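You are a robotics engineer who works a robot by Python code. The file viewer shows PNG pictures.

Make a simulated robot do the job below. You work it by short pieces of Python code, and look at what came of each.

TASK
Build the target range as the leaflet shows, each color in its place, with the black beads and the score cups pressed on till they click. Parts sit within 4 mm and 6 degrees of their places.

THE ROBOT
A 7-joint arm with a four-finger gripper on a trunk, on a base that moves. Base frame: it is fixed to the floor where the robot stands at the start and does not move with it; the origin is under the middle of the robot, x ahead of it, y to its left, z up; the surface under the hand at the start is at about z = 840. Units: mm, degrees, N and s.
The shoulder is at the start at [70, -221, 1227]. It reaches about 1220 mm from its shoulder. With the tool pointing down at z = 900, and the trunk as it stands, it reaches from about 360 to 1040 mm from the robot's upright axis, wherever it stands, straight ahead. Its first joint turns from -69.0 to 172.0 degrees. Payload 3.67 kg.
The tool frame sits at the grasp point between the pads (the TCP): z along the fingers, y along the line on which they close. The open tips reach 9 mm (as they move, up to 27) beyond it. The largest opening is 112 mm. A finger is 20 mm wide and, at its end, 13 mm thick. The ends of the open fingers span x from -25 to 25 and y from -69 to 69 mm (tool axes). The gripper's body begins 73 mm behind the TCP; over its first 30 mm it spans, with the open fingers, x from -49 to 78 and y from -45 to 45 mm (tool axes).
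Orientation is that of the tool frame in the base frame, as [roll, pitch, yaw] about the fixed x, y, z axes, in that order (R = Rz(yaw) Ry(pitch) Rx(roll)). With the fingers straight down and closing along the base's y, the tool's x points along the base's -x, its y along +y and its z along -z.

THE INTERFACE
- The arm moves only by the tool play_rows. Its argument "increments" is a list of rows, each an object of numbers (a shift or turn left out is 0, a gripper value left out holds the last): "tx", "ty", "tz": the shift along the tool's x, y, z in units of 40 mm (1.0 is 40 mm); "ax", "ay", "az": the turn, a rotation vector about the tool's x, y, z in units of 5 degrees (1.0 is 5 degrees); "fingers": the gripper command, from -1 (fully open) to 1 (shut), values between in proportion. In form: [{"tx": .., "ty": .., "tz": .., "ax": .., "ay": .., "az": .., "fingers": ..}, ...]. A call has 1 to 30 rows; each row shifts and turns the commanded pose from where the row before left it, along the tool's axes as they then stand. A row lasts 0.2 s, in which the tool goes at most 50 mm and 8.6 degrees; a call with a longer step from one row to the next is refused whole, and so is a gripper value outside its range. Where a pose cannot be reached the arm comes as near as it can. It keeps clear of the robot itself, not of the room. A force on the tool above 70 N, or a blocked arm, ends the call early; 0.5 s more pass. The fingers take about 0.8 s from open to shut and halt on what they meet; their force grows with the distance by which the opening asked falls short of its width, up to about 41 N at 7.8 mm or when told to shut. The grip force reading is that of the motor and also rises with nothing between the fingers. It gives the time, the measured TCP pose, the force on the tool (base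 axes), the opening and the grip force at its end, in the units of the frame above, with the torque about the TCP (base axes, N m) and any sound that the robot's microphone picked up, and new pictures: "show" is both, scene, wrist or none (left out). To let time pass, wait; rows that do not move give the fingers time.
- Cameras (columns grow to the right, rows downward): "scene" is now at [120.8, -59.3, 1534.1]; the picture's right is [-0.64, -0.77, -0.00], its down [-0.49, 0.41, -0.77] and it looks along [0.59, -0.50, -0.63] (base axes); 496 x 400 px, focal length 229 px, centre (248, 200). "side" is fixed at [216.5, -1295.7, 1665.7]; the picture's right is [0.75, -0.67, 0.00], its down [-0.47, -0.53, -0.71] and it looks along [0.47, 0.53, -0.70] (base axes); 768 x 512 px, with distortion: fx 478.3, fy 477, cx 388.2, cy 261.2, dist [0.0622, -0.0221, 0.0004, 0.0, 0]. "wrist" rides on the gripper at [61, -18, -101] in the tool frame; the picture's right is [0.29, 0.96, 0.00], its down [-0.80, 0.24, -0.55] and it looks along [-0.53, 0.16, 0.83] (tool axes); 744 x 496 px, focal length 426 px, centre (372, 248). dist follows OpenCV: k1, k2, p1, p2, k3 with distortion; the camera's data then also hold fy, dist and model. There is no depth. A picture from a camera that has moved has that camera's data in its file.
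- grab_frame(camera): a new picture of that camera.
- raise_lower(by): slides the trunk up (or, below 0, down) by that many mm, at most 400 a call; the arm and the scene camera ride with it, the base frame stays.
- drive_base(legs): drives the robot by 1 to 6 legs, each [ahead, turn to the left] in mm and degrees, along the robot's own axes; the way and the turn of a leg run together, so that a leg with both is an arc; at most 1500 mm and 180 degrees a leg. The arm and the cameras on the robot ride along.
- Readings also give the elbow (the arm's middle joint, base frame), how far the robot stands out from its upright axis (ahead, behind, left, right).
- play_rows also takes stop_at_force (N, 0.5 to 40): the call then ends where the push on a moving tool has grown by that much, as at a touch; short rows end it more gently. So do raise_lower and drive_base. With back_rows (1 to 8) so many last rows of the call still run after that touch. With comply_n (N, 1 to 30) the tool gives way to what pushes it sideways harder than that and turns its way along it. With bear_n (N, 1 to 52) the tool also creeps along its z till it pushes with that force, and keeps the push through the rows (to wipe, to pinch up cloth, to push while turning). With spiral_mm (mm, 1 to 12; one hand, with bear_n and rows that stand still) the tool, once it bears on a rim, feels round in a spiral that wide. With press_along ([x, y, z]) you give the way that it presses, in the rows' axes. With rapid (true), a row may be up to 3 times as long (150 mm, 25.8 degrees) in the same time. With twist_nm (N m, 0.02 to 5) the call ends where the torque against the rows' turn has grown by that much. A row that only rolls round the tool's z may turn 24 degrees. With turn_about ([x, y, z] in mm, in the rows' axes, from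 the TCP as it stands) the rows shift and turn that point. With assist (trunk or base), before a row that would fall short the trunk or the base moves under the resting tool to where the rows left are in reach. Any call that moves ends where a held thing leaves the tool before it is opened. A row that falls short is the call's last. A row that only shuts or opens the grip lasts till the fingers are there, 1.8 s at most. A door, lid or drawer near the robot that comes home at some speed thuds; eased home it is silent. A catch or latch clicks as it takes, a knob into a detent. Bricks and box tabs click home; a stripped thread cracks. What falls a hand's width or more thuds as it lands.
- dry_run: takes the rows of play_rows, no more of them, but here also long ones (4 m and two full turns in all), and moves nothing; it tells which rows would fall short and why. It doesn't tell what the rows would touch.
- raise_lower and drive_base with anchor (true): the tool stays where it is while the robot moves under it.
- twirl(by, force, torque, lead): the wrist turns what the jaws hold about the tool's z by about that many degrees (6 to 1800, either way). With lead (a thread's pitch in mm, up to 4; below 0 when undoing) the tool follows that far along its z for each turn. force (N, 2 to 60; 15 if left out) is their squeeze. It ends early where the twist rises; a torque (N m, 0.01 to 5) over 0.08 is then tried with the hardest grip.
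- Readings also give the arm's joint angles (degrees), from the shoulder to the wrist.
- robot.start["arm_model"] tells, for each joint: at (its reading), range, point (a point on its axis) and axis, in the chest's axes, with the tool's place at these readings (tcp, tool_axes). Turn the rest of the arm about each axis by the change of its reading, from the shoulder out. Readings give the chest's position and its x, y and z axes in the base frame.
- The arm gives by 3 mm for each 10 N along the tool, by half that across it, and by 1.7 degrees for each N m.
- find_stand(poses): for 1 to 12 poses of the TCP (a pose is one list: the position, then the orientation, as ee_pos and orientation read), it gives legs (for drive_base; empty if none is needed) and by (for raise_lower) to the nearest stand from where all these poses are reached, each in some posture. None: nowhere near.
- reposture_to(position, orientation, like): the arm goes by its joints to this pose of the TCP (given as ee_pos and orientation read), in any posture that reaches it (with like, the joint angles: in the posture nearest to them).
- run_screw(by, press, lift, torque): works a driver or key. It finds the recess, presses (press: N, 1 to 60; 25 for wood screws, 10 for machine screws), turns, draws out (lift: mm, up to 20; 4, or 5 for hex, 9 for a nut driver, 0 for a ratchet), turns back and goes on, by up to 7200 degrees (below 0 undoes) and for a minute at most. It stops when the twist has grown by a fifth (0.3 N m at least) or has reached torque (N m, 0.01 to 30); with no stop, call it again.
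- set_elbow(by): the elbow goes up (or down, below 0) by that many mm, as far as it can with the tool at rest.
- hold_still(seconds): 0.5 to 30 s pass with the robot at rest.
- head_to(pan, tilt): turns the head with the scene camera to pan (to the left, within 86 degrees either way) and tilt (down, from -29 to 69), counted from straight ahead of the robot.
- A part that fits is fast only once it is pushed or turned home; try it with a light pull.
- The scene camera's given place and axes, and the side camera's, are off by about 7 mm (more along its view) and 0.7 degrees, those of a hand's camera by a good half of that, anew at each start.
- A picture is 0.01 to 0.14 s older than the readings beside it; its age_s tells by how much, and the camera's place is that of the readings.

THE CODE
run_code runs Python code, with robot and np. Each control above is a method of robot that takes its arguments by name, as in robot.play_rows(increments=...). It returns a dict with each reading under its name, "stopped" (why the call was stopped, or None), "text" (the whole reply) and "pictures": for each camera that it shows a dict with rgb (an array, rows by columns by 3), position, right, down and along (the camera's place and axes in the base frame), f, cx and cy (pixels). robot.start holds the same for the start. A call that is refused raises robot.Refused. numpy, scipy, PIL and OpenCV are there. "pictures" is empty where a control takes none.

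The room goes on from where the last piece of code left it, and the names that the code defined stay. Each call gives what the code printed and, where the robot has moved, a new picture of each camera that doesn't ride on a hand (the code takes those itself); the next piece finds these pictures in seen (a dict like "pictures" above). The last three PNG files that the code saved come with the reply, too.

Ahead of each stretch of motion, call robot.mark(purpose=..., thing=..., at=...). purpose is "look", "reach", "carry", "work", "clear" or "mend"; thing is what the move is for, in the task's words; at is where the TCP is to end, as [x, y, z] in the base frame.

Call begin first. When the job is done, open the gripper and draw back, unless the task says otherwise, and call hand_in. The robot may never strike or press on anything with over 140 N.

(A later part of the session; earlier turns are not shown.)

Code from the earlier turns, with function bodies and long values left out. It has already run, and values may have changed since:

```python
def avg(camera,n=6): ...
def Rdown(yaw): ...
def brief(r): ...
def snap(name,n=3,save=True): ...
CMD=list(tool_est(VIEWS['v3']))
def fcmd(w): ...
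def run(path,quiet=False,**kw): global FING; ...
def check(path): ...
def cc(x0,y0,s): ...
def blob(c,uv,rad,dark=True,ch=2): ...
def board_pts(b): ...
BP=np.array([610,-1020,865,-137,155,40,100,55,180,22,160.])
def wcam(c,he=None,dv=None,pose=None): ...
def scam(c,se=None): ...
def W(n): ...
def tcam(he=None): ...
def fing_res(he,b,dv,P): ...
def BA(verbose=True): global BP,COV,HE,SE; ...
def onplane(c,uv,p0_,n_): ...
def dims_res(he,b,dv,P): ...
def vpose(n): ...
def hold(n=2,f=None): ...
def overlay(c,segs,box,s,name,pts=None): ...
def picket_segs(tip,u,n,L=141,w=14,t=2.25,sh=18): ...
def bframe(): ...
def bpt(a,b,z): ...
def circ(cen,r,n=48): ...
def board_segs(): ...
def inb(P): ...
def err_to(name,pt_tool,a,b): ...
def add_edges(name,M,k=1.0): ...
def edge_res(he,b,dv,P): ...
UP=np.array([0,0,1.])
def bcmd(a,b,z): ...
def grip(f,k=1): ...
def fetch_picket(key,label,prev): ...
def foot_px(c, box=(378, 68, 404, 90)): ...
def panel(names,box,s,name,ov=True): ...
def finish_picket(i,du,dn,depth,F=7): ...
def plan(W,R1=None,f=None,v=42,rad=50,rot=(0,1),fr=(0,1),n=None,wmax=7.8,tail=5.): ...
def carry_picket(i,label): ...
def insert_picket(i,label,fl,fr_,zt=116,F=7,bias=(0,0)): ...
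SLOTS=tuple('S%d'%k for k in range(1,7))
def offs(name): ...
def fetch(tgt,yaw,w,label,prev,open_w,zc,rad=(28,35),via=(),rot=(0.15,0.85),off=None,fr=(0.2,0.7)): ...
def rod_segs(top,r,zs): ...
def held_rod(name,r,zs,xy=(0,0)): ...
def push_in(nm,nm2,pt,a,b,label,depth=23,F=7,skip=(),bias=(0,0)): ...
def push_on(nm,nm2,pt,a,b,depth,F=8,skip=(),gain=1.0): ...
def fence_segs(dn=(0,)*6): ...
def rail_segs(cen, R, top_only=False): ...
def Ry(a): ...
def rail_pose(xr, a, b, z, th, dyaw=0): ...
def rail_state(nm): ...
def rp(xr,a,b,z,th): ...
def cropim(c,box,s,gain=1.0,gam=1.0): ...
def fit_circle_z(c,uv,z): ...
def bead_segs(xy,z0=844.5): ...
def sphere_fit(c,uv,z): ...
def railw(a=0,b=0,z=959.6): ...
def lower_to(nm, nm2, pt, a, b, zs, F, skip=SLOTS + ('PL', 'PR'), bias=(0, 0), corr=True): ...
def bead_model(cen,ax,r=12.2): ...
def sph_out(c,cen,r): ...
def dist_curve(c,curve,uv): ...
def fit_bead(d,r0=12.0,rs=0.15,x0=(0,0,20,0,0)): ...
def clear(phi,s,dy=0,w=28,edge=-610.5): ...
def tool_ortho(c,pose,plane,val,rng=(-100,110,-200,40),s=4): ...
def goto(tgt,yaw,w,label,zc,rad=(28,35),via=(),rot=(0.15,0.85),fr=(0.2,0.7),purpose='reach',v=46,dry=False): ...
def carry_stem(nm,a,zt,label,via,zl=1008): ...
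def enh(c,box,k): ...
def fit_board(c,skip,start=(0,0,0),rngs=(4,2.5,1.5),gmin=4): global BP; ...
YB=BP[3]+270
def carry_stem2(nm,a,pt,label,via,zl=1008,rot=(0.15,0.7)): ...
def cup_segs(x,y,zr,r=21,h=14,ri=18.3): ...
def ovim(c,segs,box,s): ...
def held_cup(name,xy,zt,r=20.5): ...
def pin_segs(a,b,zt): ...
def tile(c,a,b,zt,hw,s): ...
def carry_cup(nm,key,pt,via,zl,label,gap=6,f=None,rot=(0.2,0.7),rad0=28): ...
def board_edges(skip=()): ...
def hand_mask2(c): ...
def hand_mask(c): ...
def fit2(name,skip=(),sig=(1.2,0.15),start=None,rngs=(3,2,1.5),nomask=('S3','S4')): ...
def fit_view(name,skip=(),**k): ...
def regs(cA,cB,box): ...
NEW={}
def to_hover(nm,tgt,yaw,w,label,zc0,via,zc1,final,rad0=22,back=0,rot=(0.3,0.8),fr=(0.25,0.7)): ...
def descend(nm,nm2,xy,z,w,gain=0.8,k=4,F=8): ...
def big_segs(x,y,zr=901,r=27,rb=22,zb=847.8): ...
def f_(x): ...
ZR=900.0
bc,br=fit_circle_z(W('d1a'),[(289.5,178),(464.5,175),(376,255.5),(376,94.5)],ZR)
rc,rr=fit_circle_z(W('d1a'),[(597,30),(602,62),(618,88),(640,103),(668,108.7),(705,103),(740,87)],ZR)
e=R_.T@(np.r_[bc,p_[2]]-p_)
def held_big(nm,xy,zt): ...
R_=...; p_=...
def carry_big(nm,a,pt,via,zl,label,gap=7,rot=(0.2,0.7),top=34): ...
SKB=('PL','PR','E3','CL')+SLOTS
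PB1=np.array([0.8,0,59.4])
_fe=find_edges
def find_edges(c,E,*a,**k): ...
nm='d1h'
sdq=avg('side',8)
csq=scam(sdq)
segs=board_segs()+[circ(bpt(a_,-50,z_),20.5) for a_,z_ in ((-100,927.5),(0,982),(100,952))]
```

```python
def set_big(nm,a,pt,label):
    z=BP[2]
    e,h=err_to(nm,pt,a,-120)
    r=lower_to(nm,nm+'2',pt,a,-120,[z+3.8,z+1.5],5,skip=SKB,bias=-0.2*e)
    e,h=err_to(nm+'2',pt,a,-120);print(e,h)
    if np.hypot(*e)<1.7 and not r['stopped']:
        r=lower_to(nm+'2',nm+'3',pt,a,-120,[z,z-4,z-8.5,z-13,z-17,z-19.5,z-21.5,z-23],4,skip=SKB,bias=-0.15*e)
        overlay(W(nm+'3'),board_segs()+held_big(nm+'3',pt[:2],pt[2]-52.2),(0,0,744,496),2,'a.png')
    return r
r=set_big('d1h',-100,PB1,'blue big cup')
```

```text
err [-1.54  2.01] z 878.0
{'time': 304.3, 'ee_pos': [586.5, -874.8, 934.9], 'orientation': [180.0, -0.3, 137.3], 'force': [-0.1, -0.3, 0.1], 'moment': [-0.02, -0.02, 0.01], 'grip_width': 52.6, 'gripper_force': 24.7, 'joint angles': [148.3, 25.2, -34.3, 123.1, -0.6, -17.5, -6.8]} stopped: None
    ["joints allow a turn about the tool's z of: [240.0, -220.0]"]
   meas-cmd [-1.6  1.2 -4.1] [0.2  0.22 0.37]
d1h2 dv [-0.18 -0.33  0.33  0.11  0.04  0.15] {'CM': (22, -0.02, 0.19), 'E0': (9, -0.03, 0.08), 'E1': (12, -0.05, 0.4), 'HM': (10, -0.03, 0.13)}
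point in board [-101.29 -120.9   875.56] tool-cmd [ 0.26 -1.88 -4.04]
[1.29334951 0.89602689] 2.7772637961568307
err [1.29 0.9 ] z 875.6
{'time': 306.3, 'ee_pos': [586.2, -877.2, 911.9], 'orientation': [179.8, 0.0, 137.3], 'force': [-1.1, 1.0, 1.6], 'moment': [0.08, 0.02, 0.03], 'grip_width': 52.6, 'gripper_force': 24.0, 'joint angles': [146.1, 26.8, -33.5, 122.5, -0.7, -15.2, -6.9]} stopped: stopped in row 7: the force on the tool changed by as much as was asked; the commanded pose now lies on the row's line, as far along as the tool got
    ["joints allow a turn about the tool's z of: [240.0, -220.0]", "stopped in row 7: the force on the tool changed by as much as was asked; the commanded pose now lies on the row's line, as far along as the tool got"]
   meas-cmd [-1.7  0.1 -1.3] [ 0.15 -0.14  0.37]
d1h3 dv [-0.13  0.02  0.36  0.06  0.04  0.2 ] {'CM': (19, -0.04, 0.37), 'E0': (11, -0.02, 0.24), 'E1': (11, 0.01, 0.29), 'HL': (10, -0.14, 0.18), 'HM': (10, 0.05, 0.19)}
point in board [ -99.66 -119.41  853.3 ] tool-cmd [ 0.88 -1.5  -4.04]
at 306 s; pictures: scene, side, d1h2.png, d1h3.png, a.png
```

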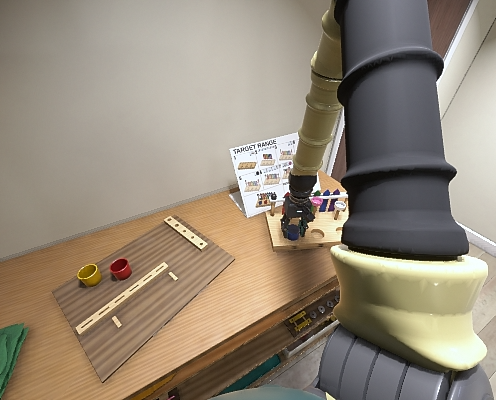

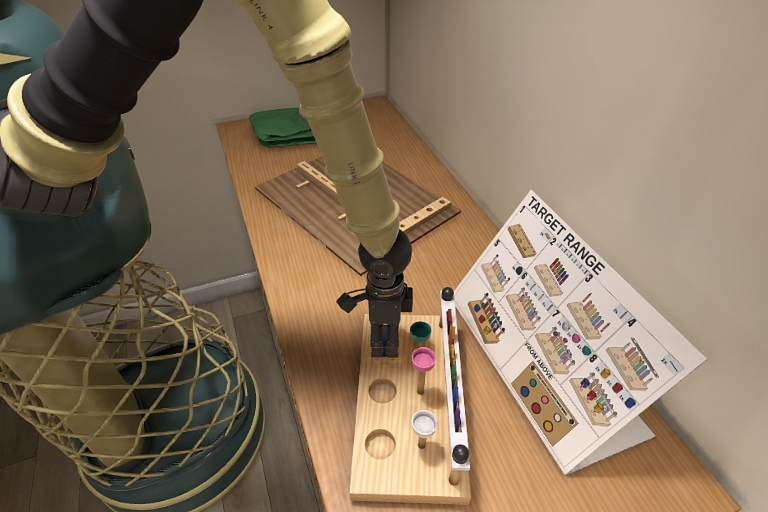

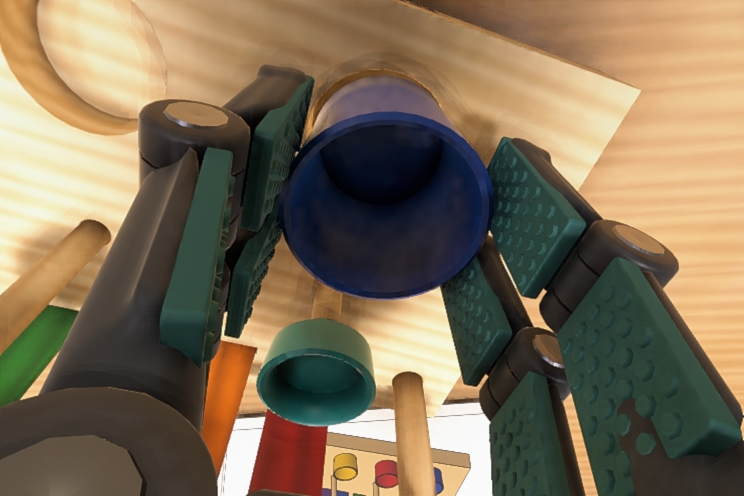

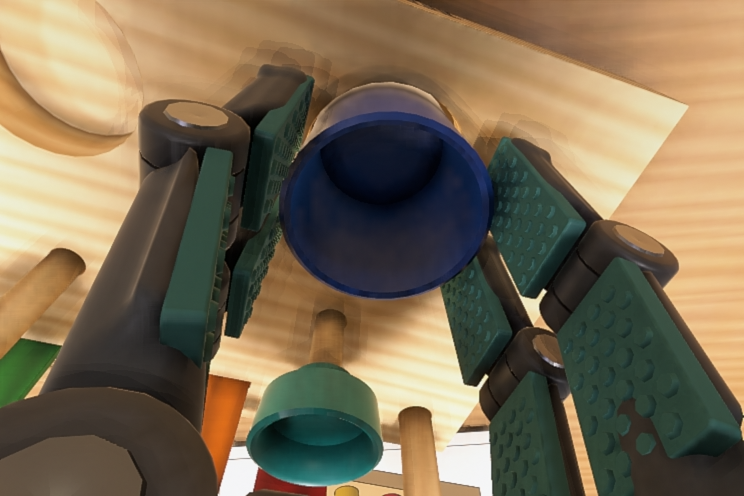

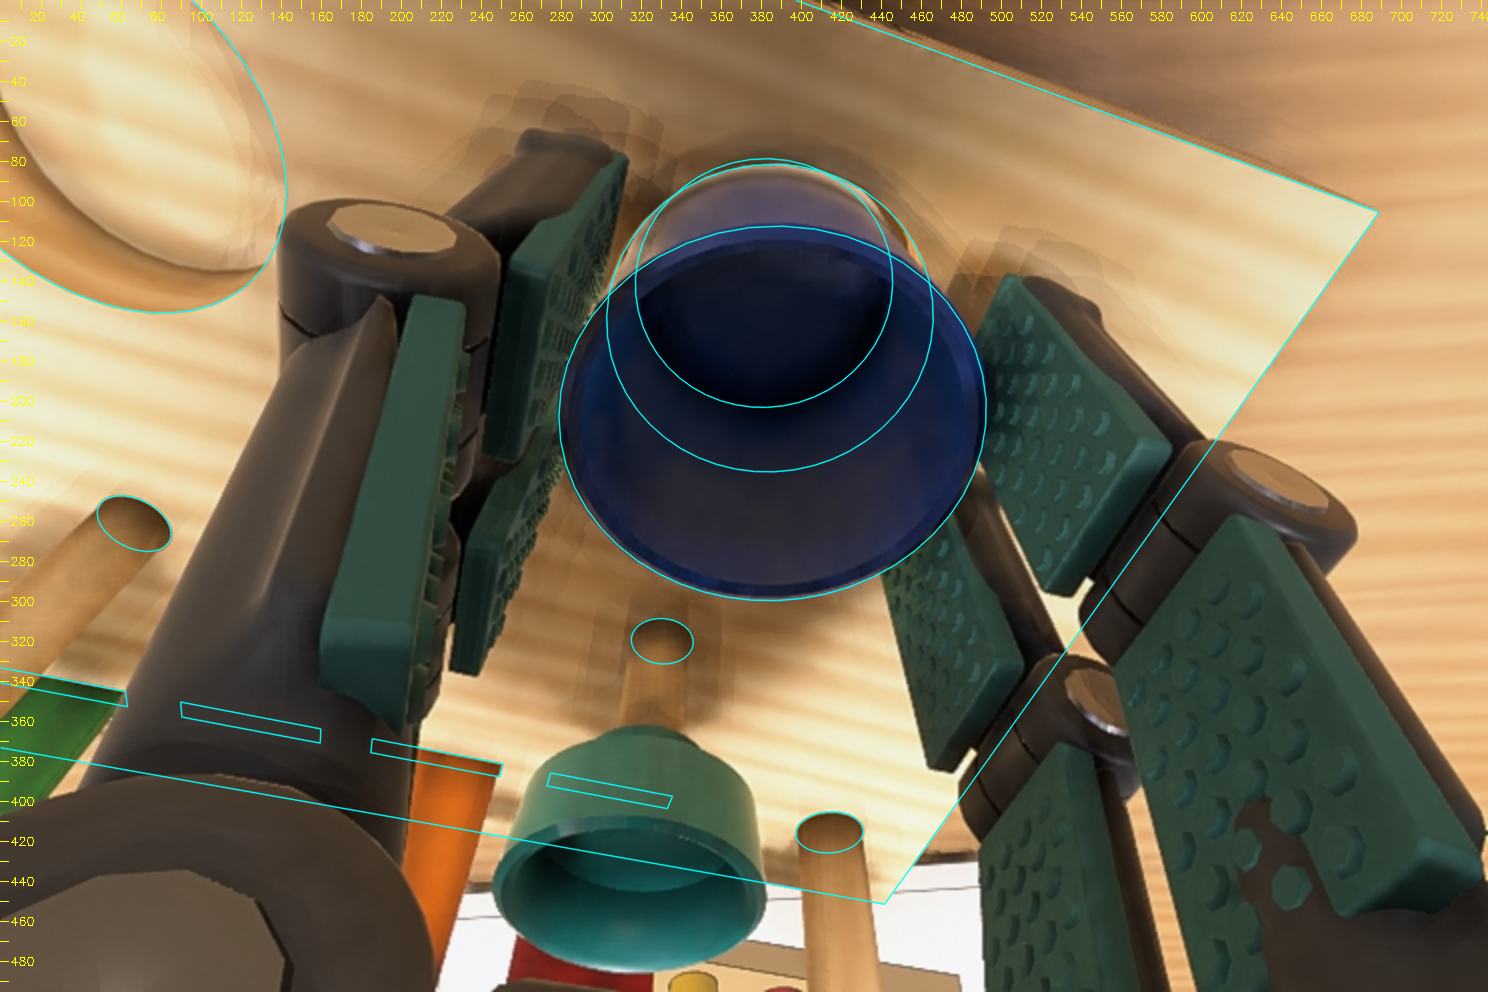

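```python
robot.mark(purpose='clear',thing='blue big cup',at=np.round(vpose('d1h3')[0],1).tolist())
r=grip(fcmd(74));brief(r)
assert np.linalg.norm(r['force'])<3
OFFT=np.array([-2.4,1.5,-3.0])
rk=np.array([924.6,-375.5])
r=to_hover('d2a',[rk[0],rk[1],934],147,None,'red big cup',975,[],980,[rk[0],rk[1],907.5],rad0=22)
overlay(W('d2a'),[circ([*rk,ZR],27.5),circ([*NEW['yellow'][:2],ZR],27.5)],(0,0,744,496),2,'a.png')
```

```text
{'time': 307.0, 'ee_pos': [587.4, -878.0, 913.2], 'orientation': [179.8, -0.1, 137.3], 'force': [1.1, -0.1, -0.2], 'moment': [0.02, 0.01, -0.02], 'grip_width': 73.9, 'gripper_force': 0.2, 'joint angles': [146.0, 26.8, -33.4, 122.4, -0.7, -15.4, -6.9]} stopped: None
    ['mean force: [-0.74, 0.19, 0.42]', "joints allow a turn about the tool's z of: [240.0, -220.0]"]
20 every row is in reach [[-100.0, -117.0, 924.0], [-100.0, -117.0, 946.0], [-117.0, -120.0, 975.0], [-160.0, -127.0, 976.0], [-204.0, -133.0, 976.0], [-248.0, -140.0, 976.0], [-292.0, -147.0, 977.0], [-335.0, -154.0, 977.0], [-379.0, -161.0, 977.0], [-423.0, -168.0, 978.0], [-467.0, -175.0, 978.0], [-510.0, -182.0, 978.0], [-554.0, -188.0, 979.0], [-598.0, -195.0, 979.0], [-642.0, -202.0, 980.0], [-679.0, -208.0, 979.0], [-696.0, -211.0, 961.0], [-698.0, -211.0, 946.0], [-698.0, -211.0, 938.0], [-698.0, -211.0, 937.0]]
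{'time': 311.6, 'ee_pos': [922.1, -374.8, 932.9], 'orientation': [179.9, 0.0, 147.2], 'force': [-0.2, 0.9, 0.2], 'moment': [0.02, -0.03, -0.02], 'grip_width': 73.9, 'gripper_force': 0.1, 'joint angles': [133.9, -14.3, 8.6, 101.6, 6.8, -30.9, 34.8]} stopped: None
    ["joints allow a turn about the tool's z of: [10.0, -260.0]"]
   meas-cmd [-4.9  2.2 -4.1] [ 0.08 -0.05  0.2 ]
[ 922.25104269 -374.50668512  933.13204927] [-4.74895731  2.49331488 -3.86795073]
at 312 s; pictures: scene, side, a.png
```

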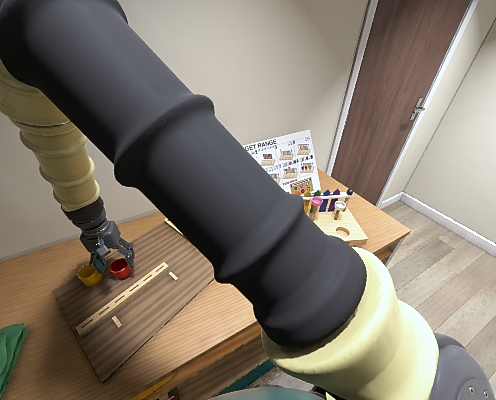

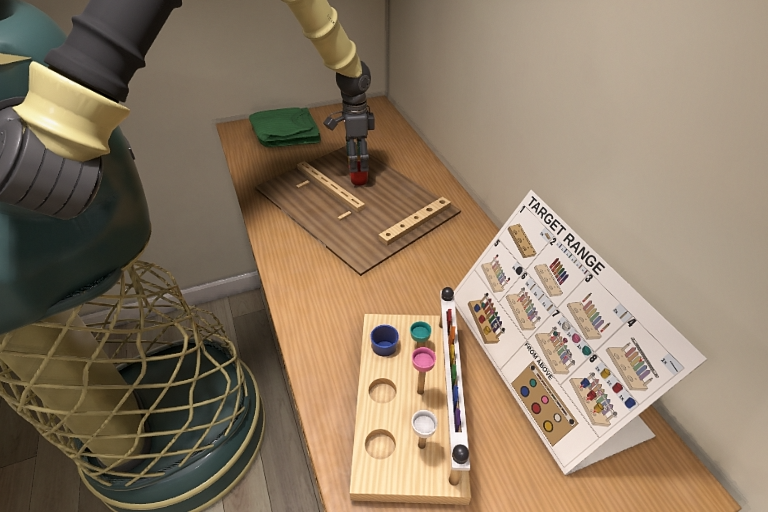

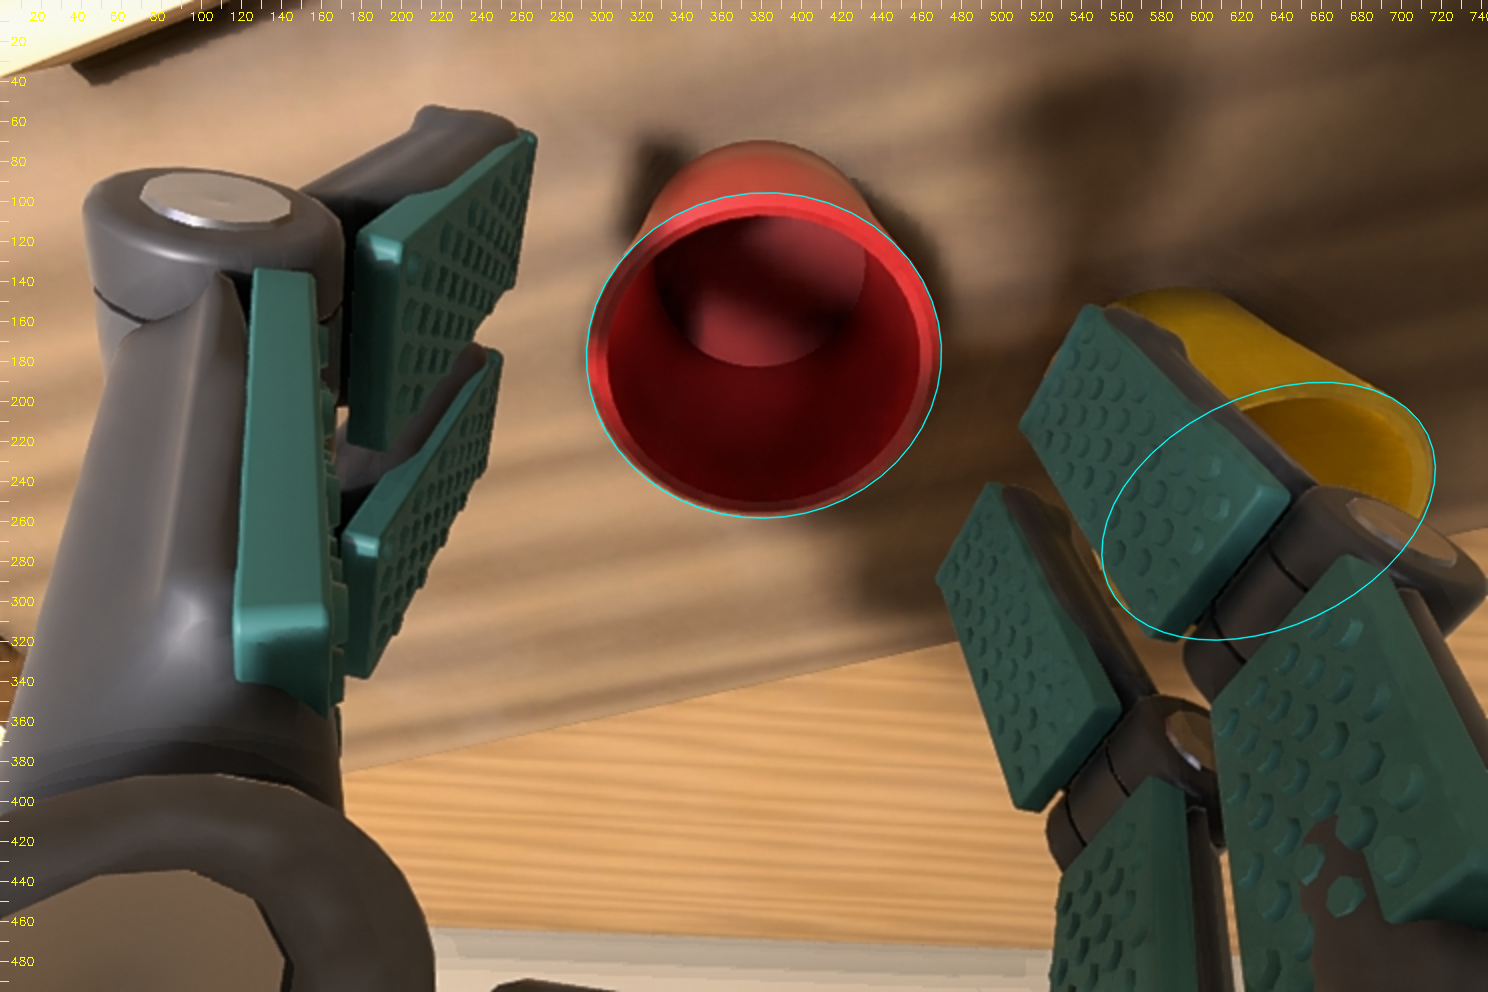

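```python
def take_big(nm,xy):
    r=descend(nm+'a',nm+'b',xy,907.5,67,gain=0.8)
    p_,R_=vpose(nm+'b');e=R_.T@(np.r_[xy,p_[2]]-p_)
    assert abs(e[0])<2.5 and abs(e[1])<3,e
    r=grip(fcmd(46.5));brief(r)
    c=snap(nm+'g',3,save=False);p_,R_=vpose(nm+'g');print(p_)
    overlay(W(nm+'g'),held_big(nm+'g',(0.8,0),p_[2]-ZR),(250,60,530,330),3,'b.png')
    assert 50<r['grip_width']<55
    return np.array([0.5,0,p_[2]-847.8])
PB2=take_big('d2',rk)
OFFZ=-4.5;OFFB=[1.0,-1.0];SKB=('PL','PR','E3','CL','CM')+SLOTS
carry_big('d2h',0,PB2,[bpt(-200,-135,995)],975,'red big cup',top=50)
```

```text
move [  1.9  -0.8 -25.6]
{'time': 313.0, 'ee_pos': [925.8, -374.9, 906.9], 'orientation': [-180.0, -0.1, 147.1], 'force': [0.3, 0.4, 0.7], 'moment': [0.02, -0.05, 0.01], 'grip_width': 66.9, 'gripper_force': 0.1, 'joint angles': [131.1, -14.6, 8.0, 100.4, 6.7, -29.4, 34.7]} stopped: None
    ["joints allow a turn about the tool's z of: [20.0, -260.0]"]
   meas-cmd [-3.1  2.9 -4.5] [0.05 0.08 0.1 ]
target in tool [ 0.38 -1.22  0.  ] z 906.7
{'time': 314.1, 'ee_pos': [926.1, -375.1, 907.1], 'orientation': [-180.0, -0.1, 147.1], 'force': [-0.7, 0.3, 0.7], 'moment': [-0.03, 0.0, 0.01], 'grip_width': 52.5, 'gripper_force': 24.0, 'joint angles': [131.1, -14.6, 8.0, 100.3, 6.7, -29.5, 34.7]} stopped: None
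    ['mean force: [-0.22, -0.05, 0.73]', "joints allow a turn about the tool's z of: [20.0, -260.0]"]
[ 925.89930934 -374.88259339  906.94330965]
23 every row is in reach [[-698.0, -209.0, 919.0], [-698.0, -209.0, 940.0], [-686.0, -207.0, 972.0], [-644.0, -201.0, 977.0], [-602.0, -195.0, 979.0], [-559.0, -188.0, 981.0], [-516.0, -182.0, 982.0], [-473.0, -176.0, 984.0], [-430.0, -169.0, 986.0], [-388.0, -163.0, 987.0], [-345.0, -157.0, 989.0], [-302.0, -150.0, 991.0], [-259.0, -144.0, 993.0], [-217.0, -138.0, 994.0], [-174.0, -133.0, 994.0], [-131.0, -129.0, 994.0], [-87.0, -126.0, 994.0], [-44.0, -122.0, 994.0], [-8.0, -119.0, 990.0], [-1.0, -119.0, 967.0], [-1.0, -119.0, 952.0], [-1.0, -119.0, 945.0], [-1.0, -119.0, 943.0]]
{'time': 319.6, 'ee_pos': [519.6, -950.0, 939.9], 'orientation': [179.9, -0.1, 137.1], 'force': [-0.2, -0.8, -0.9], 'moment': [-0.02, -0.03, -0.03], 'grip_width': 52.5, 'gripper_force': 24.4, 'joint angles': [156.9, 34.3, -43.1, 120.1, -18.0, -20.8, -1.3]} stopped: None
    ["joints allow a turn about the tool's z of: [250.0, -200.0]"]
   meas-cmd [ 0.6 -1.  -3.5] [0.14 0.   0.17]
d2h dv [-0.21 -0.45 -0.    0.04 -0.01  0.24] {'CR': (27, -0.1, 0.34), 'E0': (5, 0.01, 0.08), 'E1': (20, 0.07, 0.32), 'HL': (4, 0.1, 0.46), 'HR': (10, -0.1, 0.12)}
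tool in board [  -0.52 -117.63  938.99] cmd [  -1.   -118.5   943.43] (array([ 0.60000754, -1.83322253]), np.float64(7.057521005565491))
at 320 s; pictures: scene, side, b.png, a.png
```

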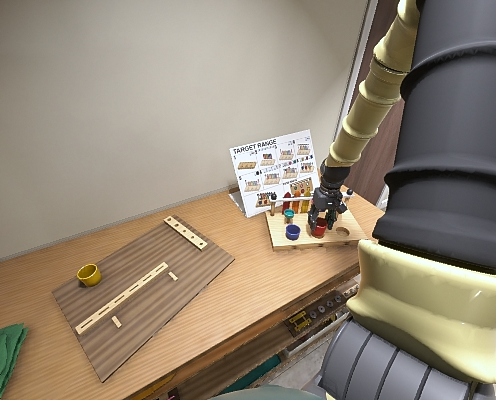

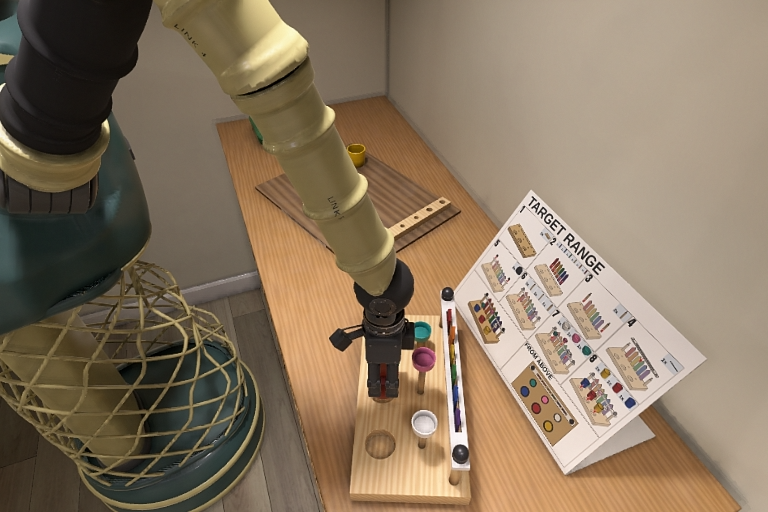

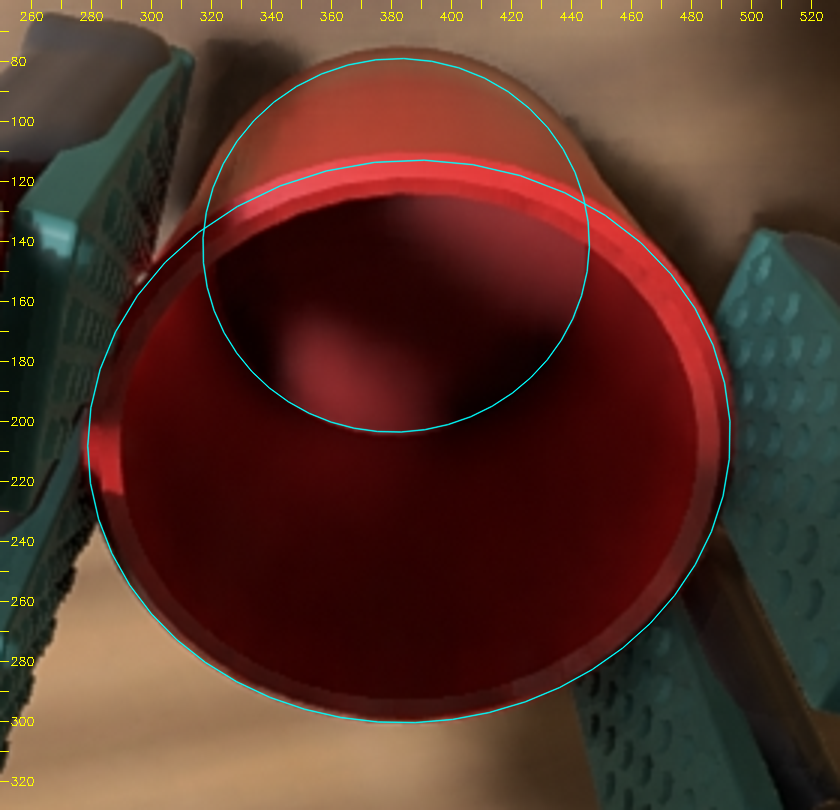

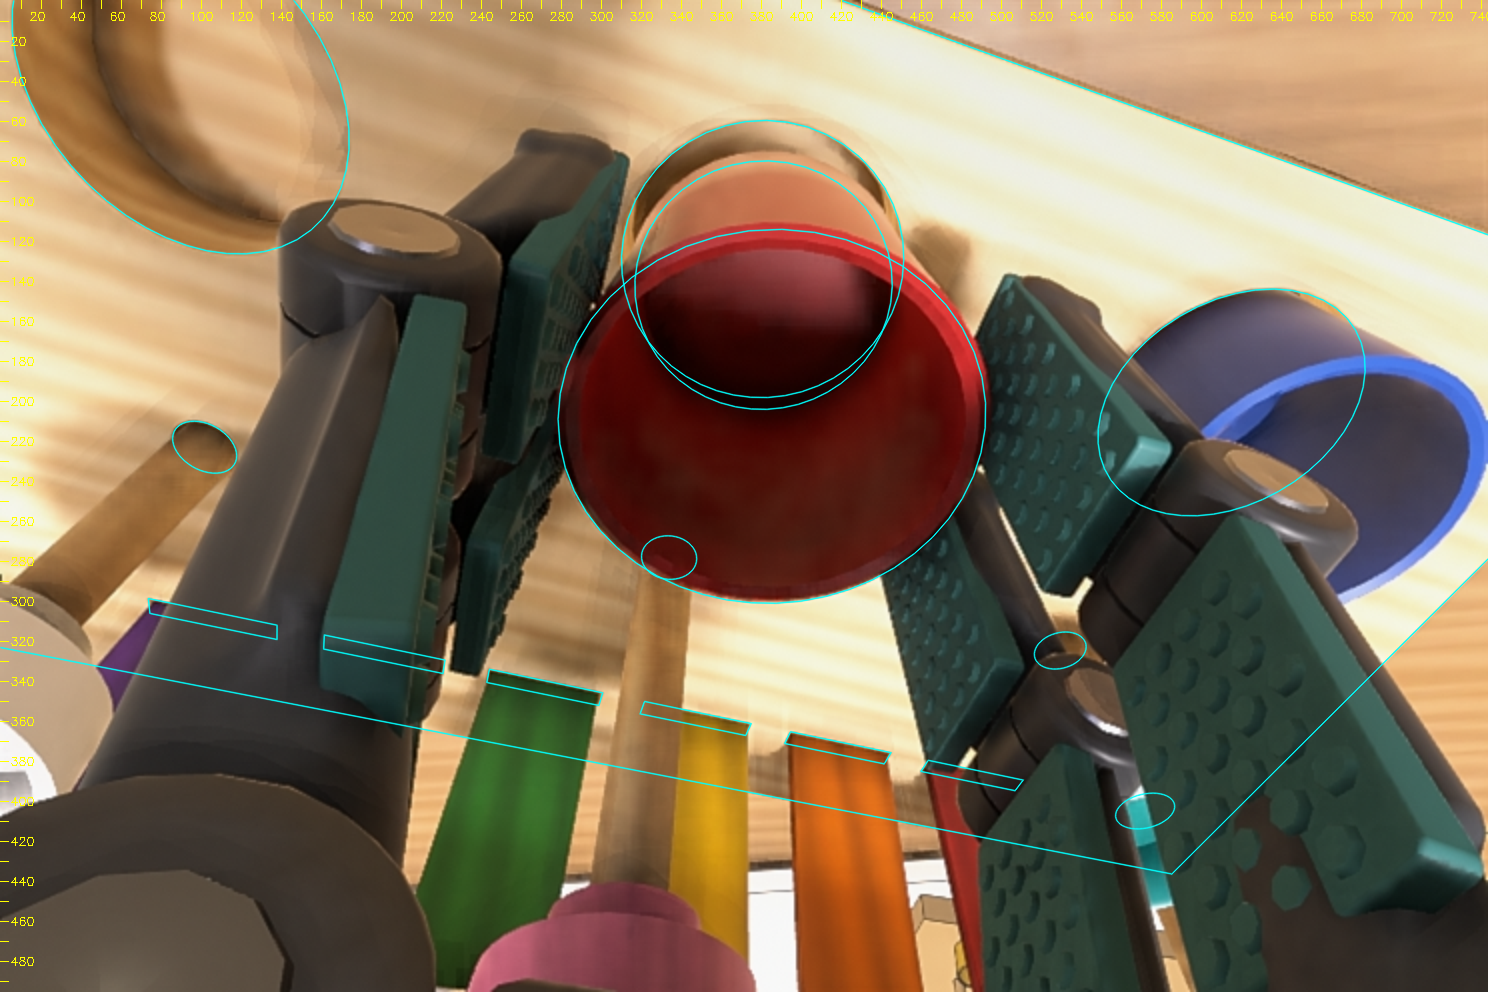

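```python
PB2[0]=0.7
r=set_big('d2h',0,PB2,'red big cup')
```

```text
err [ 0.6  -1.63] z 879.8
{'time': 320.4, 'ee_pos': [518.1, -949.6, 935.4], 'orientation': [179.9, -0.1, 137.1], 'force': [0.7, 0.2, -0.1], 'moment': [0.02, 0.02, 0.0], 'grip_width': 52.5, 'gripper_force': 24.4, 'joint angles': [156.4, 34.6, -43.0, 120.2, -18.0, -20.2, -1.3]} stopped: None
    ["joints allow a turn about the tool's z of: [250.0, -200.0]"]
   meas-cmd [ 0.4 -1.1 -2.5] [0.14 0.   0.17]
d2h2 dv [-0.33  0.5  -0.68  0.06  0.04  0.18] {'CR': (24, -0.18, 0.38), 'E0': (4, 0.06, 0.08), 'E1': (21, 0.03, 0.3), 'HL': (6, 0.24, 0.48), 'HR': (10, -0.17, 0.16)}
point in board [   0.02 -120.22  874.86] tool-cmd [ 0.6   0.43 -3.87]
[-0.0191967   0.21806288] 2.069593073652527
err [-0.02  0.22] z 874.9
{'time': 322.6, 'ee_pos': [518.9, -949.3, 912.0], 'orientation': [-180.0, -0.1, 137.1], 'force': [-1.1, -0.5, 0.4], 'moment': [-0.03, -0.02, -0.01], 'grip_width': 52.5, 'gripper_force': 24.2, 'joint angles': [153.9, 36.0, -42.1, 119.6, -18.1, -18.2, -1.2]} stopped: stopped in row 8: the force on the tool changed by as much as was asked; the commanded pose now lies on the row's line, as far along as the tool got
    ["joints allow a turn about the tool's z of: [250.0, -200.0]", "stopped in row 8: the force on the tool changed by as much as was asked; the commanded pose now lies on the row's line, as far along as the tool got"]
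   meas-cmd [ 1.1 -0.7 -0.8] [0.07 0.07 0.17]
d2h3 dv [-0.09 -0.22  0.63  0.03  0.11  0.11] {'CR': (17, -0.09, 0.32), 'E0': (2, -0.15, 0.08), 'E1': (17, 0.03, 0.19), 'HM': (10, -0.14, 0.34), 'HR': (10, 0.06, 0.17)}
point in board [  -0.01 -119.7   852.92] tool-cmd [ 0.46  0.79 -3.87]
at 323 s; pictures: scene, side, d2h2.png, d2h3.png, a.png
```

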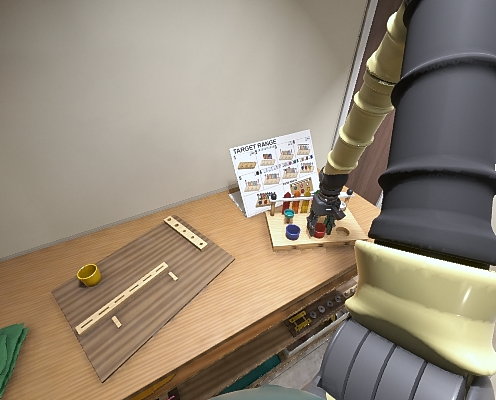

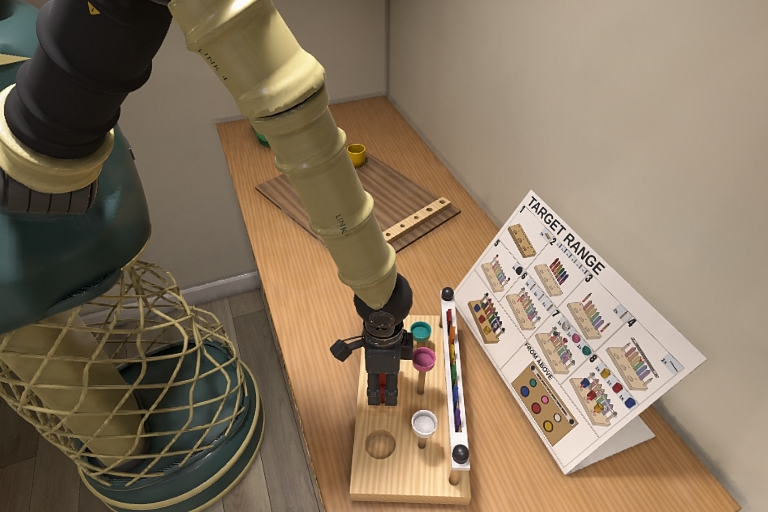

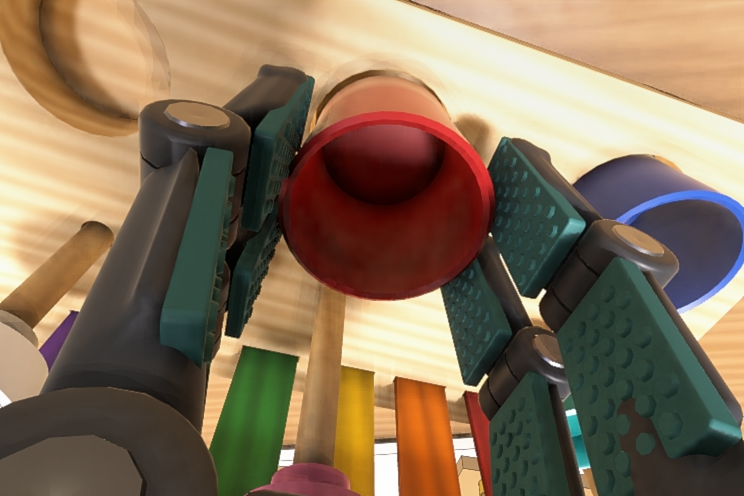

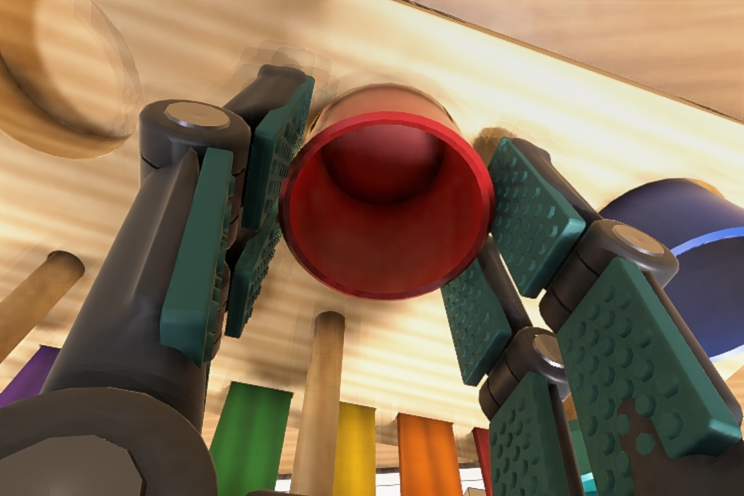

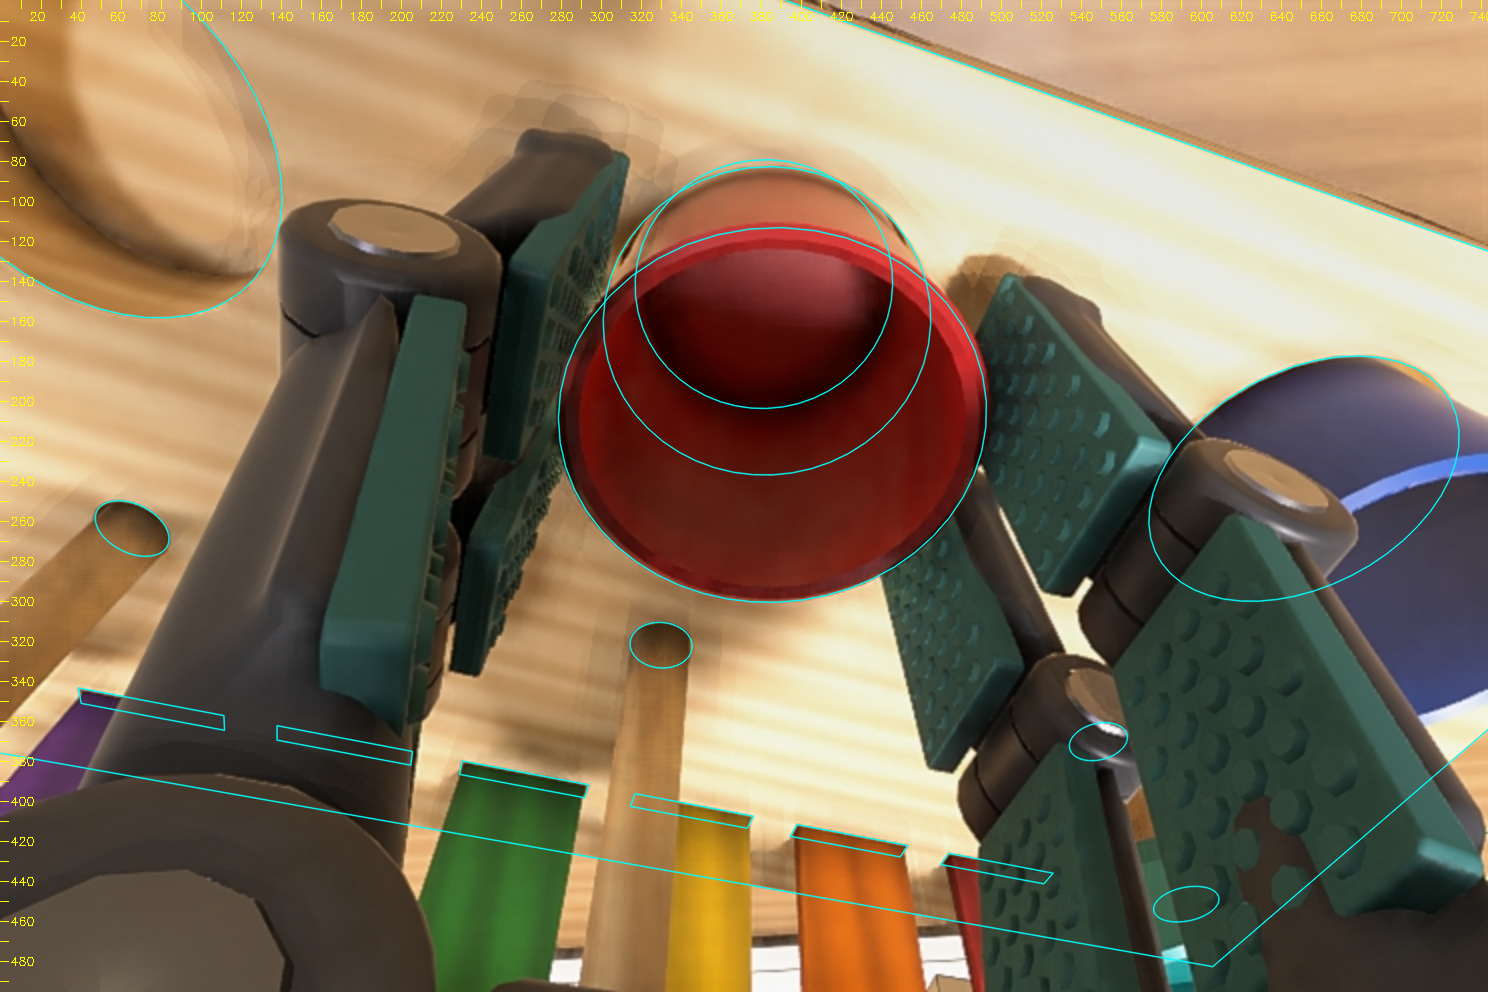

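```python
robot.mark(purpose='clear',thing='red big cup',at=np.round(vpose('d2h3')[0],1).tolist())
r=grip(fcmd(72));brief(r)
assert np.linalg.norm(r['force'])<3
OFFT=np.array([-3.8,2.5,-3.8])
yk=NEW['yellow'][:2].copy()
r=to_hover('d3a',[yk[0],yk[1],935],160,78,'yellow big cup',982,[],982,[yk[0],yk[1],907.5],rad0=22,fr=(0.4,0.7))
overlay(W('d3a'),[circ([*yk,ZR],27.5)],(0,0,744,496),2,'a.png')
```

```text
{'time': 323.2, 'ee_pos': [519.1, -949.0, 911.9], 'orientation': [-180.0, -0.1, 137.2], 'force': [0.6, 0.0, -0.3], 'moment': [0.0, 0.02, 0.02], 'grip_width': 72.0, 'gripper_force': 0.1, 'joint angles': [153.9, 36.0, -42.1, 119.6, -18.1, -18.2, -1.2]} stopped: None
    ['mean force: [0.18, 0.2, 0.38]', "joints allow a turn about the tool's z of: [250.0, -200.0]"]
25 every row is in reach [[-1.0, -120.0, 923.0], [-1.0, -120.0, 945.0], [-8.0, -121.0, 978.0], [-50.0, -126.0, 982.0], [-93.0, -132.0, 982.0], [-136.0, -137.0, 982.0], [-179.0, -143.0, 982.0], [-222.0, -149.0, 982.0], [-264.0, -154.0, 982.0], [-307.0, -160.0, 982.0], [-350.0, -166.0, 982.0], [-393.0, -171.0, 982.0], [-436.0, -177.0, 982.0], [-479.0, -183.0, 982.0], [-521.0, -188.0, 982.0], [-564.0, -194.0, 982.0], [-607.0, -199.0, 982.0], [-650.0, -205.0, 982.0], [-693.0, -211.0, 982.0], [-735.0, -216.0, 982.0], [-772.0, -221.0, 980.0], [-788.0, -223.0, 962.0], [-789.0, -223.0, 947.0], [-789.0, -223.0, 940.0], [-789.0, -223.0, 939.0]]
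{'time': 328.4, 'ee_pos': [977.0, -298.4, 937.0], 'orientation': [179.9, 0.2, 160.4], 'force': [-0.5, 0.1, 0.2], 'moment': [0.01, -0.01, -0.01], 'grip_width': 77.7, 'gripper_force': 0.0, 'joint angles': [129.3, -14.3, 15.5, 90.7, -5.3, -37.1, 36.1]} stopped: None
    ["joints allow a turn about the tool's z of: [20.0, -250.0]"]
   meas-cmd [-3.5  3.3 -1.8] [ 0.03 -0.22  0.4 ]
[ 976.89096397 -298.04282845  936.67483188] [-3.58719992  3.63439392 -2.12516812]
at 328 s; pictures: scene, side, a.png
```

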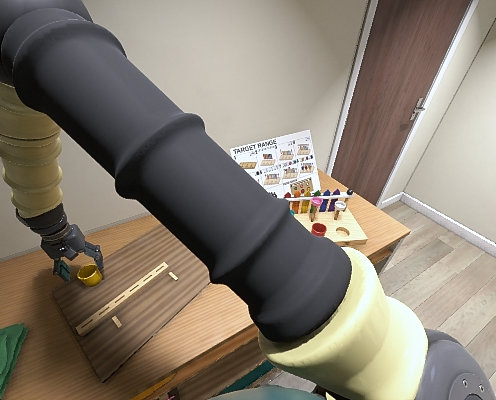

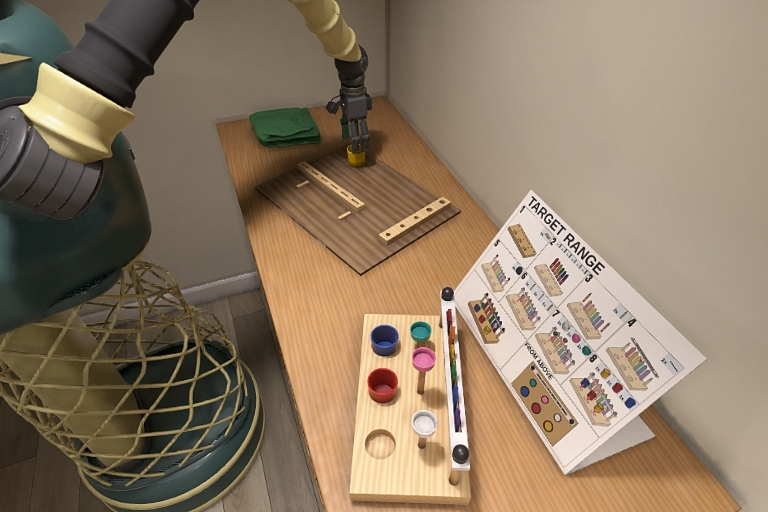

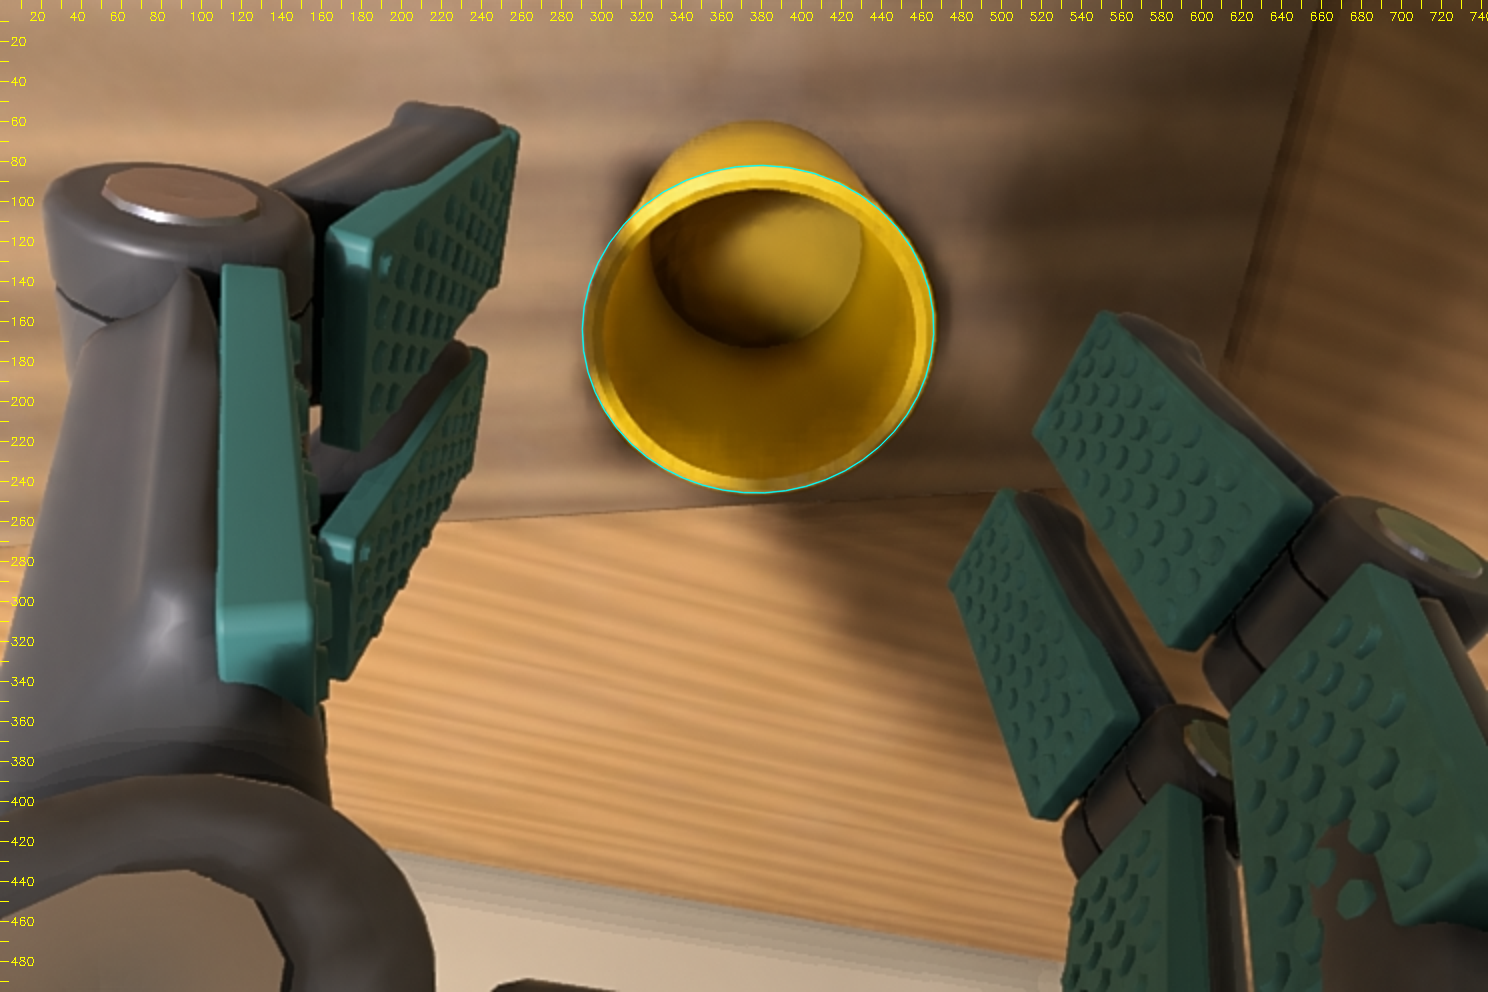

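```python
PB3=take_big('d3',yk);PB3[0]=0.7
OFFZ=-4.0;OFFB=[0.7,0.6];SKB=('PL','PR','E3','CL','CM','CR')+SLOTS
carry_big('d3h',100,PB3,[bpt(-150,-138,997)],975,'yellow big cup',top=50,rot=(0.15,0.65))
```

```text
move [ -0.2  -0.9 -29.2]
{'time': 329.5, 'ee_pos': [977.8, -302.6, 905.9], 'orientation': [179.9, 0.1, 160.4], 'force': [0.4, 0.8, 0.3], 'moment': [0.01, 0.0, -0.02], 'grip_width': 66.2, 'gripper_force': 0.0, 'joint angles': [126.8, -14.7, 14.6, 90.2, -5.4, -35.2, 36.0]} stopped: None
    ["joints allow a turn about the tool's z of: [30.0, -250.0]"]
   meas-cmd [-2.5 -0.  -3.7] [ 0.06 -0.13  0.4 ]
target in tool [1.22 2.58 0.  ] z 905.7
{'time': 330.7, 'ee_pos': [977.9, -302.9, 906.3], 'orientation': [179.8, 0.1, 160.4], 'force': [-0.4, -1.0, 0.7], 'moment': [0.01, 0.03, 0.04], 'grip_width': 52.4, 'gripper_force': 23.6, 'joint angles': [126.8, -14.6, 14.7, 90.2, -5.4, -35.2, 35.9]} stopped: None
    ['mean force: [-0.22, -0.06, 0.62]', "joints allow a turn about the tool's z of: [30.0, -250.0]"]
[ 977.03001939 -302.29176379  906.09940943]
28 every row is in reach [[-788.0, -223.0, 917.0], [-788.0, -223.0, 938.0], [-779.0, -222.0, 970.0], [-738.0, -216.0, 977.0], [-697.0, -211.0, 978.0], [-655.0, -205.0, 980.0], [-613.0, -200.0, 981.0], [-571.0, -194.0, 982.0], [-529.0, -188.0, 984.0], [-487.0, -183.0, 985.0], [-445.0, -177.0, 987.0], [-404.0, -172.0, 988.0], [-362.0, -166.0, 990.0], [-320.0, -161.0, 991.0], [-278.0, -155.0, 993.0], [-236.0, -149.0, 994.0], [-194.0, -144.0, 995.0], [-152.0, -139.0, 996.0], [-110.0, -135.0, 996.0], [-68.0, -132.0, 995.0], [-26.0, -129.0, 995.0], [16.0, -126.0, 994.0], [58.0, -123.0, 993.0], [93.0, -120.0, 988.0], [99.0, -120.0, 965.0], [99.0, -120.0, 950.0], [99.0, -120.0, 943.0], [99.0, -120.0, 942.0]]
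{'time': 337.2, 'ee_pos': [450.5, -1022.1, 936.7], 'orientation': [179.7, 0.1, 137.2], 'force': [-0.2, 0.3, -0.2], 'moment': [0.0, 0.01, 0.01], 'grip_width': 52.4, 'gripper_force': 23.9, 'joint angles': [160.6, 38.6, -52.8, 115.0, -12.7, -23.2, -15.6]} stopped: None
    ["joints allow a turn about the tool's z of: [260.0, -170.0]"]
   meas-cmd [ 1.1 -0.8 -5.4] [ 0.15 -0.28  0.27]
d3h dv [ 0.5   0.59 -0.78 -0.01  0.06  0.04] {'E1': (20, 0.03, 0.13), 'E2': (5, 0.08, 0.17), 'HM': (7, 0.12, 0.32)}
tool in board [  98.19 -118.45  935.73] cmd [  99.3  -119.9   942.09] (array([ 1.95250765, -0.90450273]), np.float64(4.647541928390638))
at 337 s; pictures: scene, side, b.png, a.png
```

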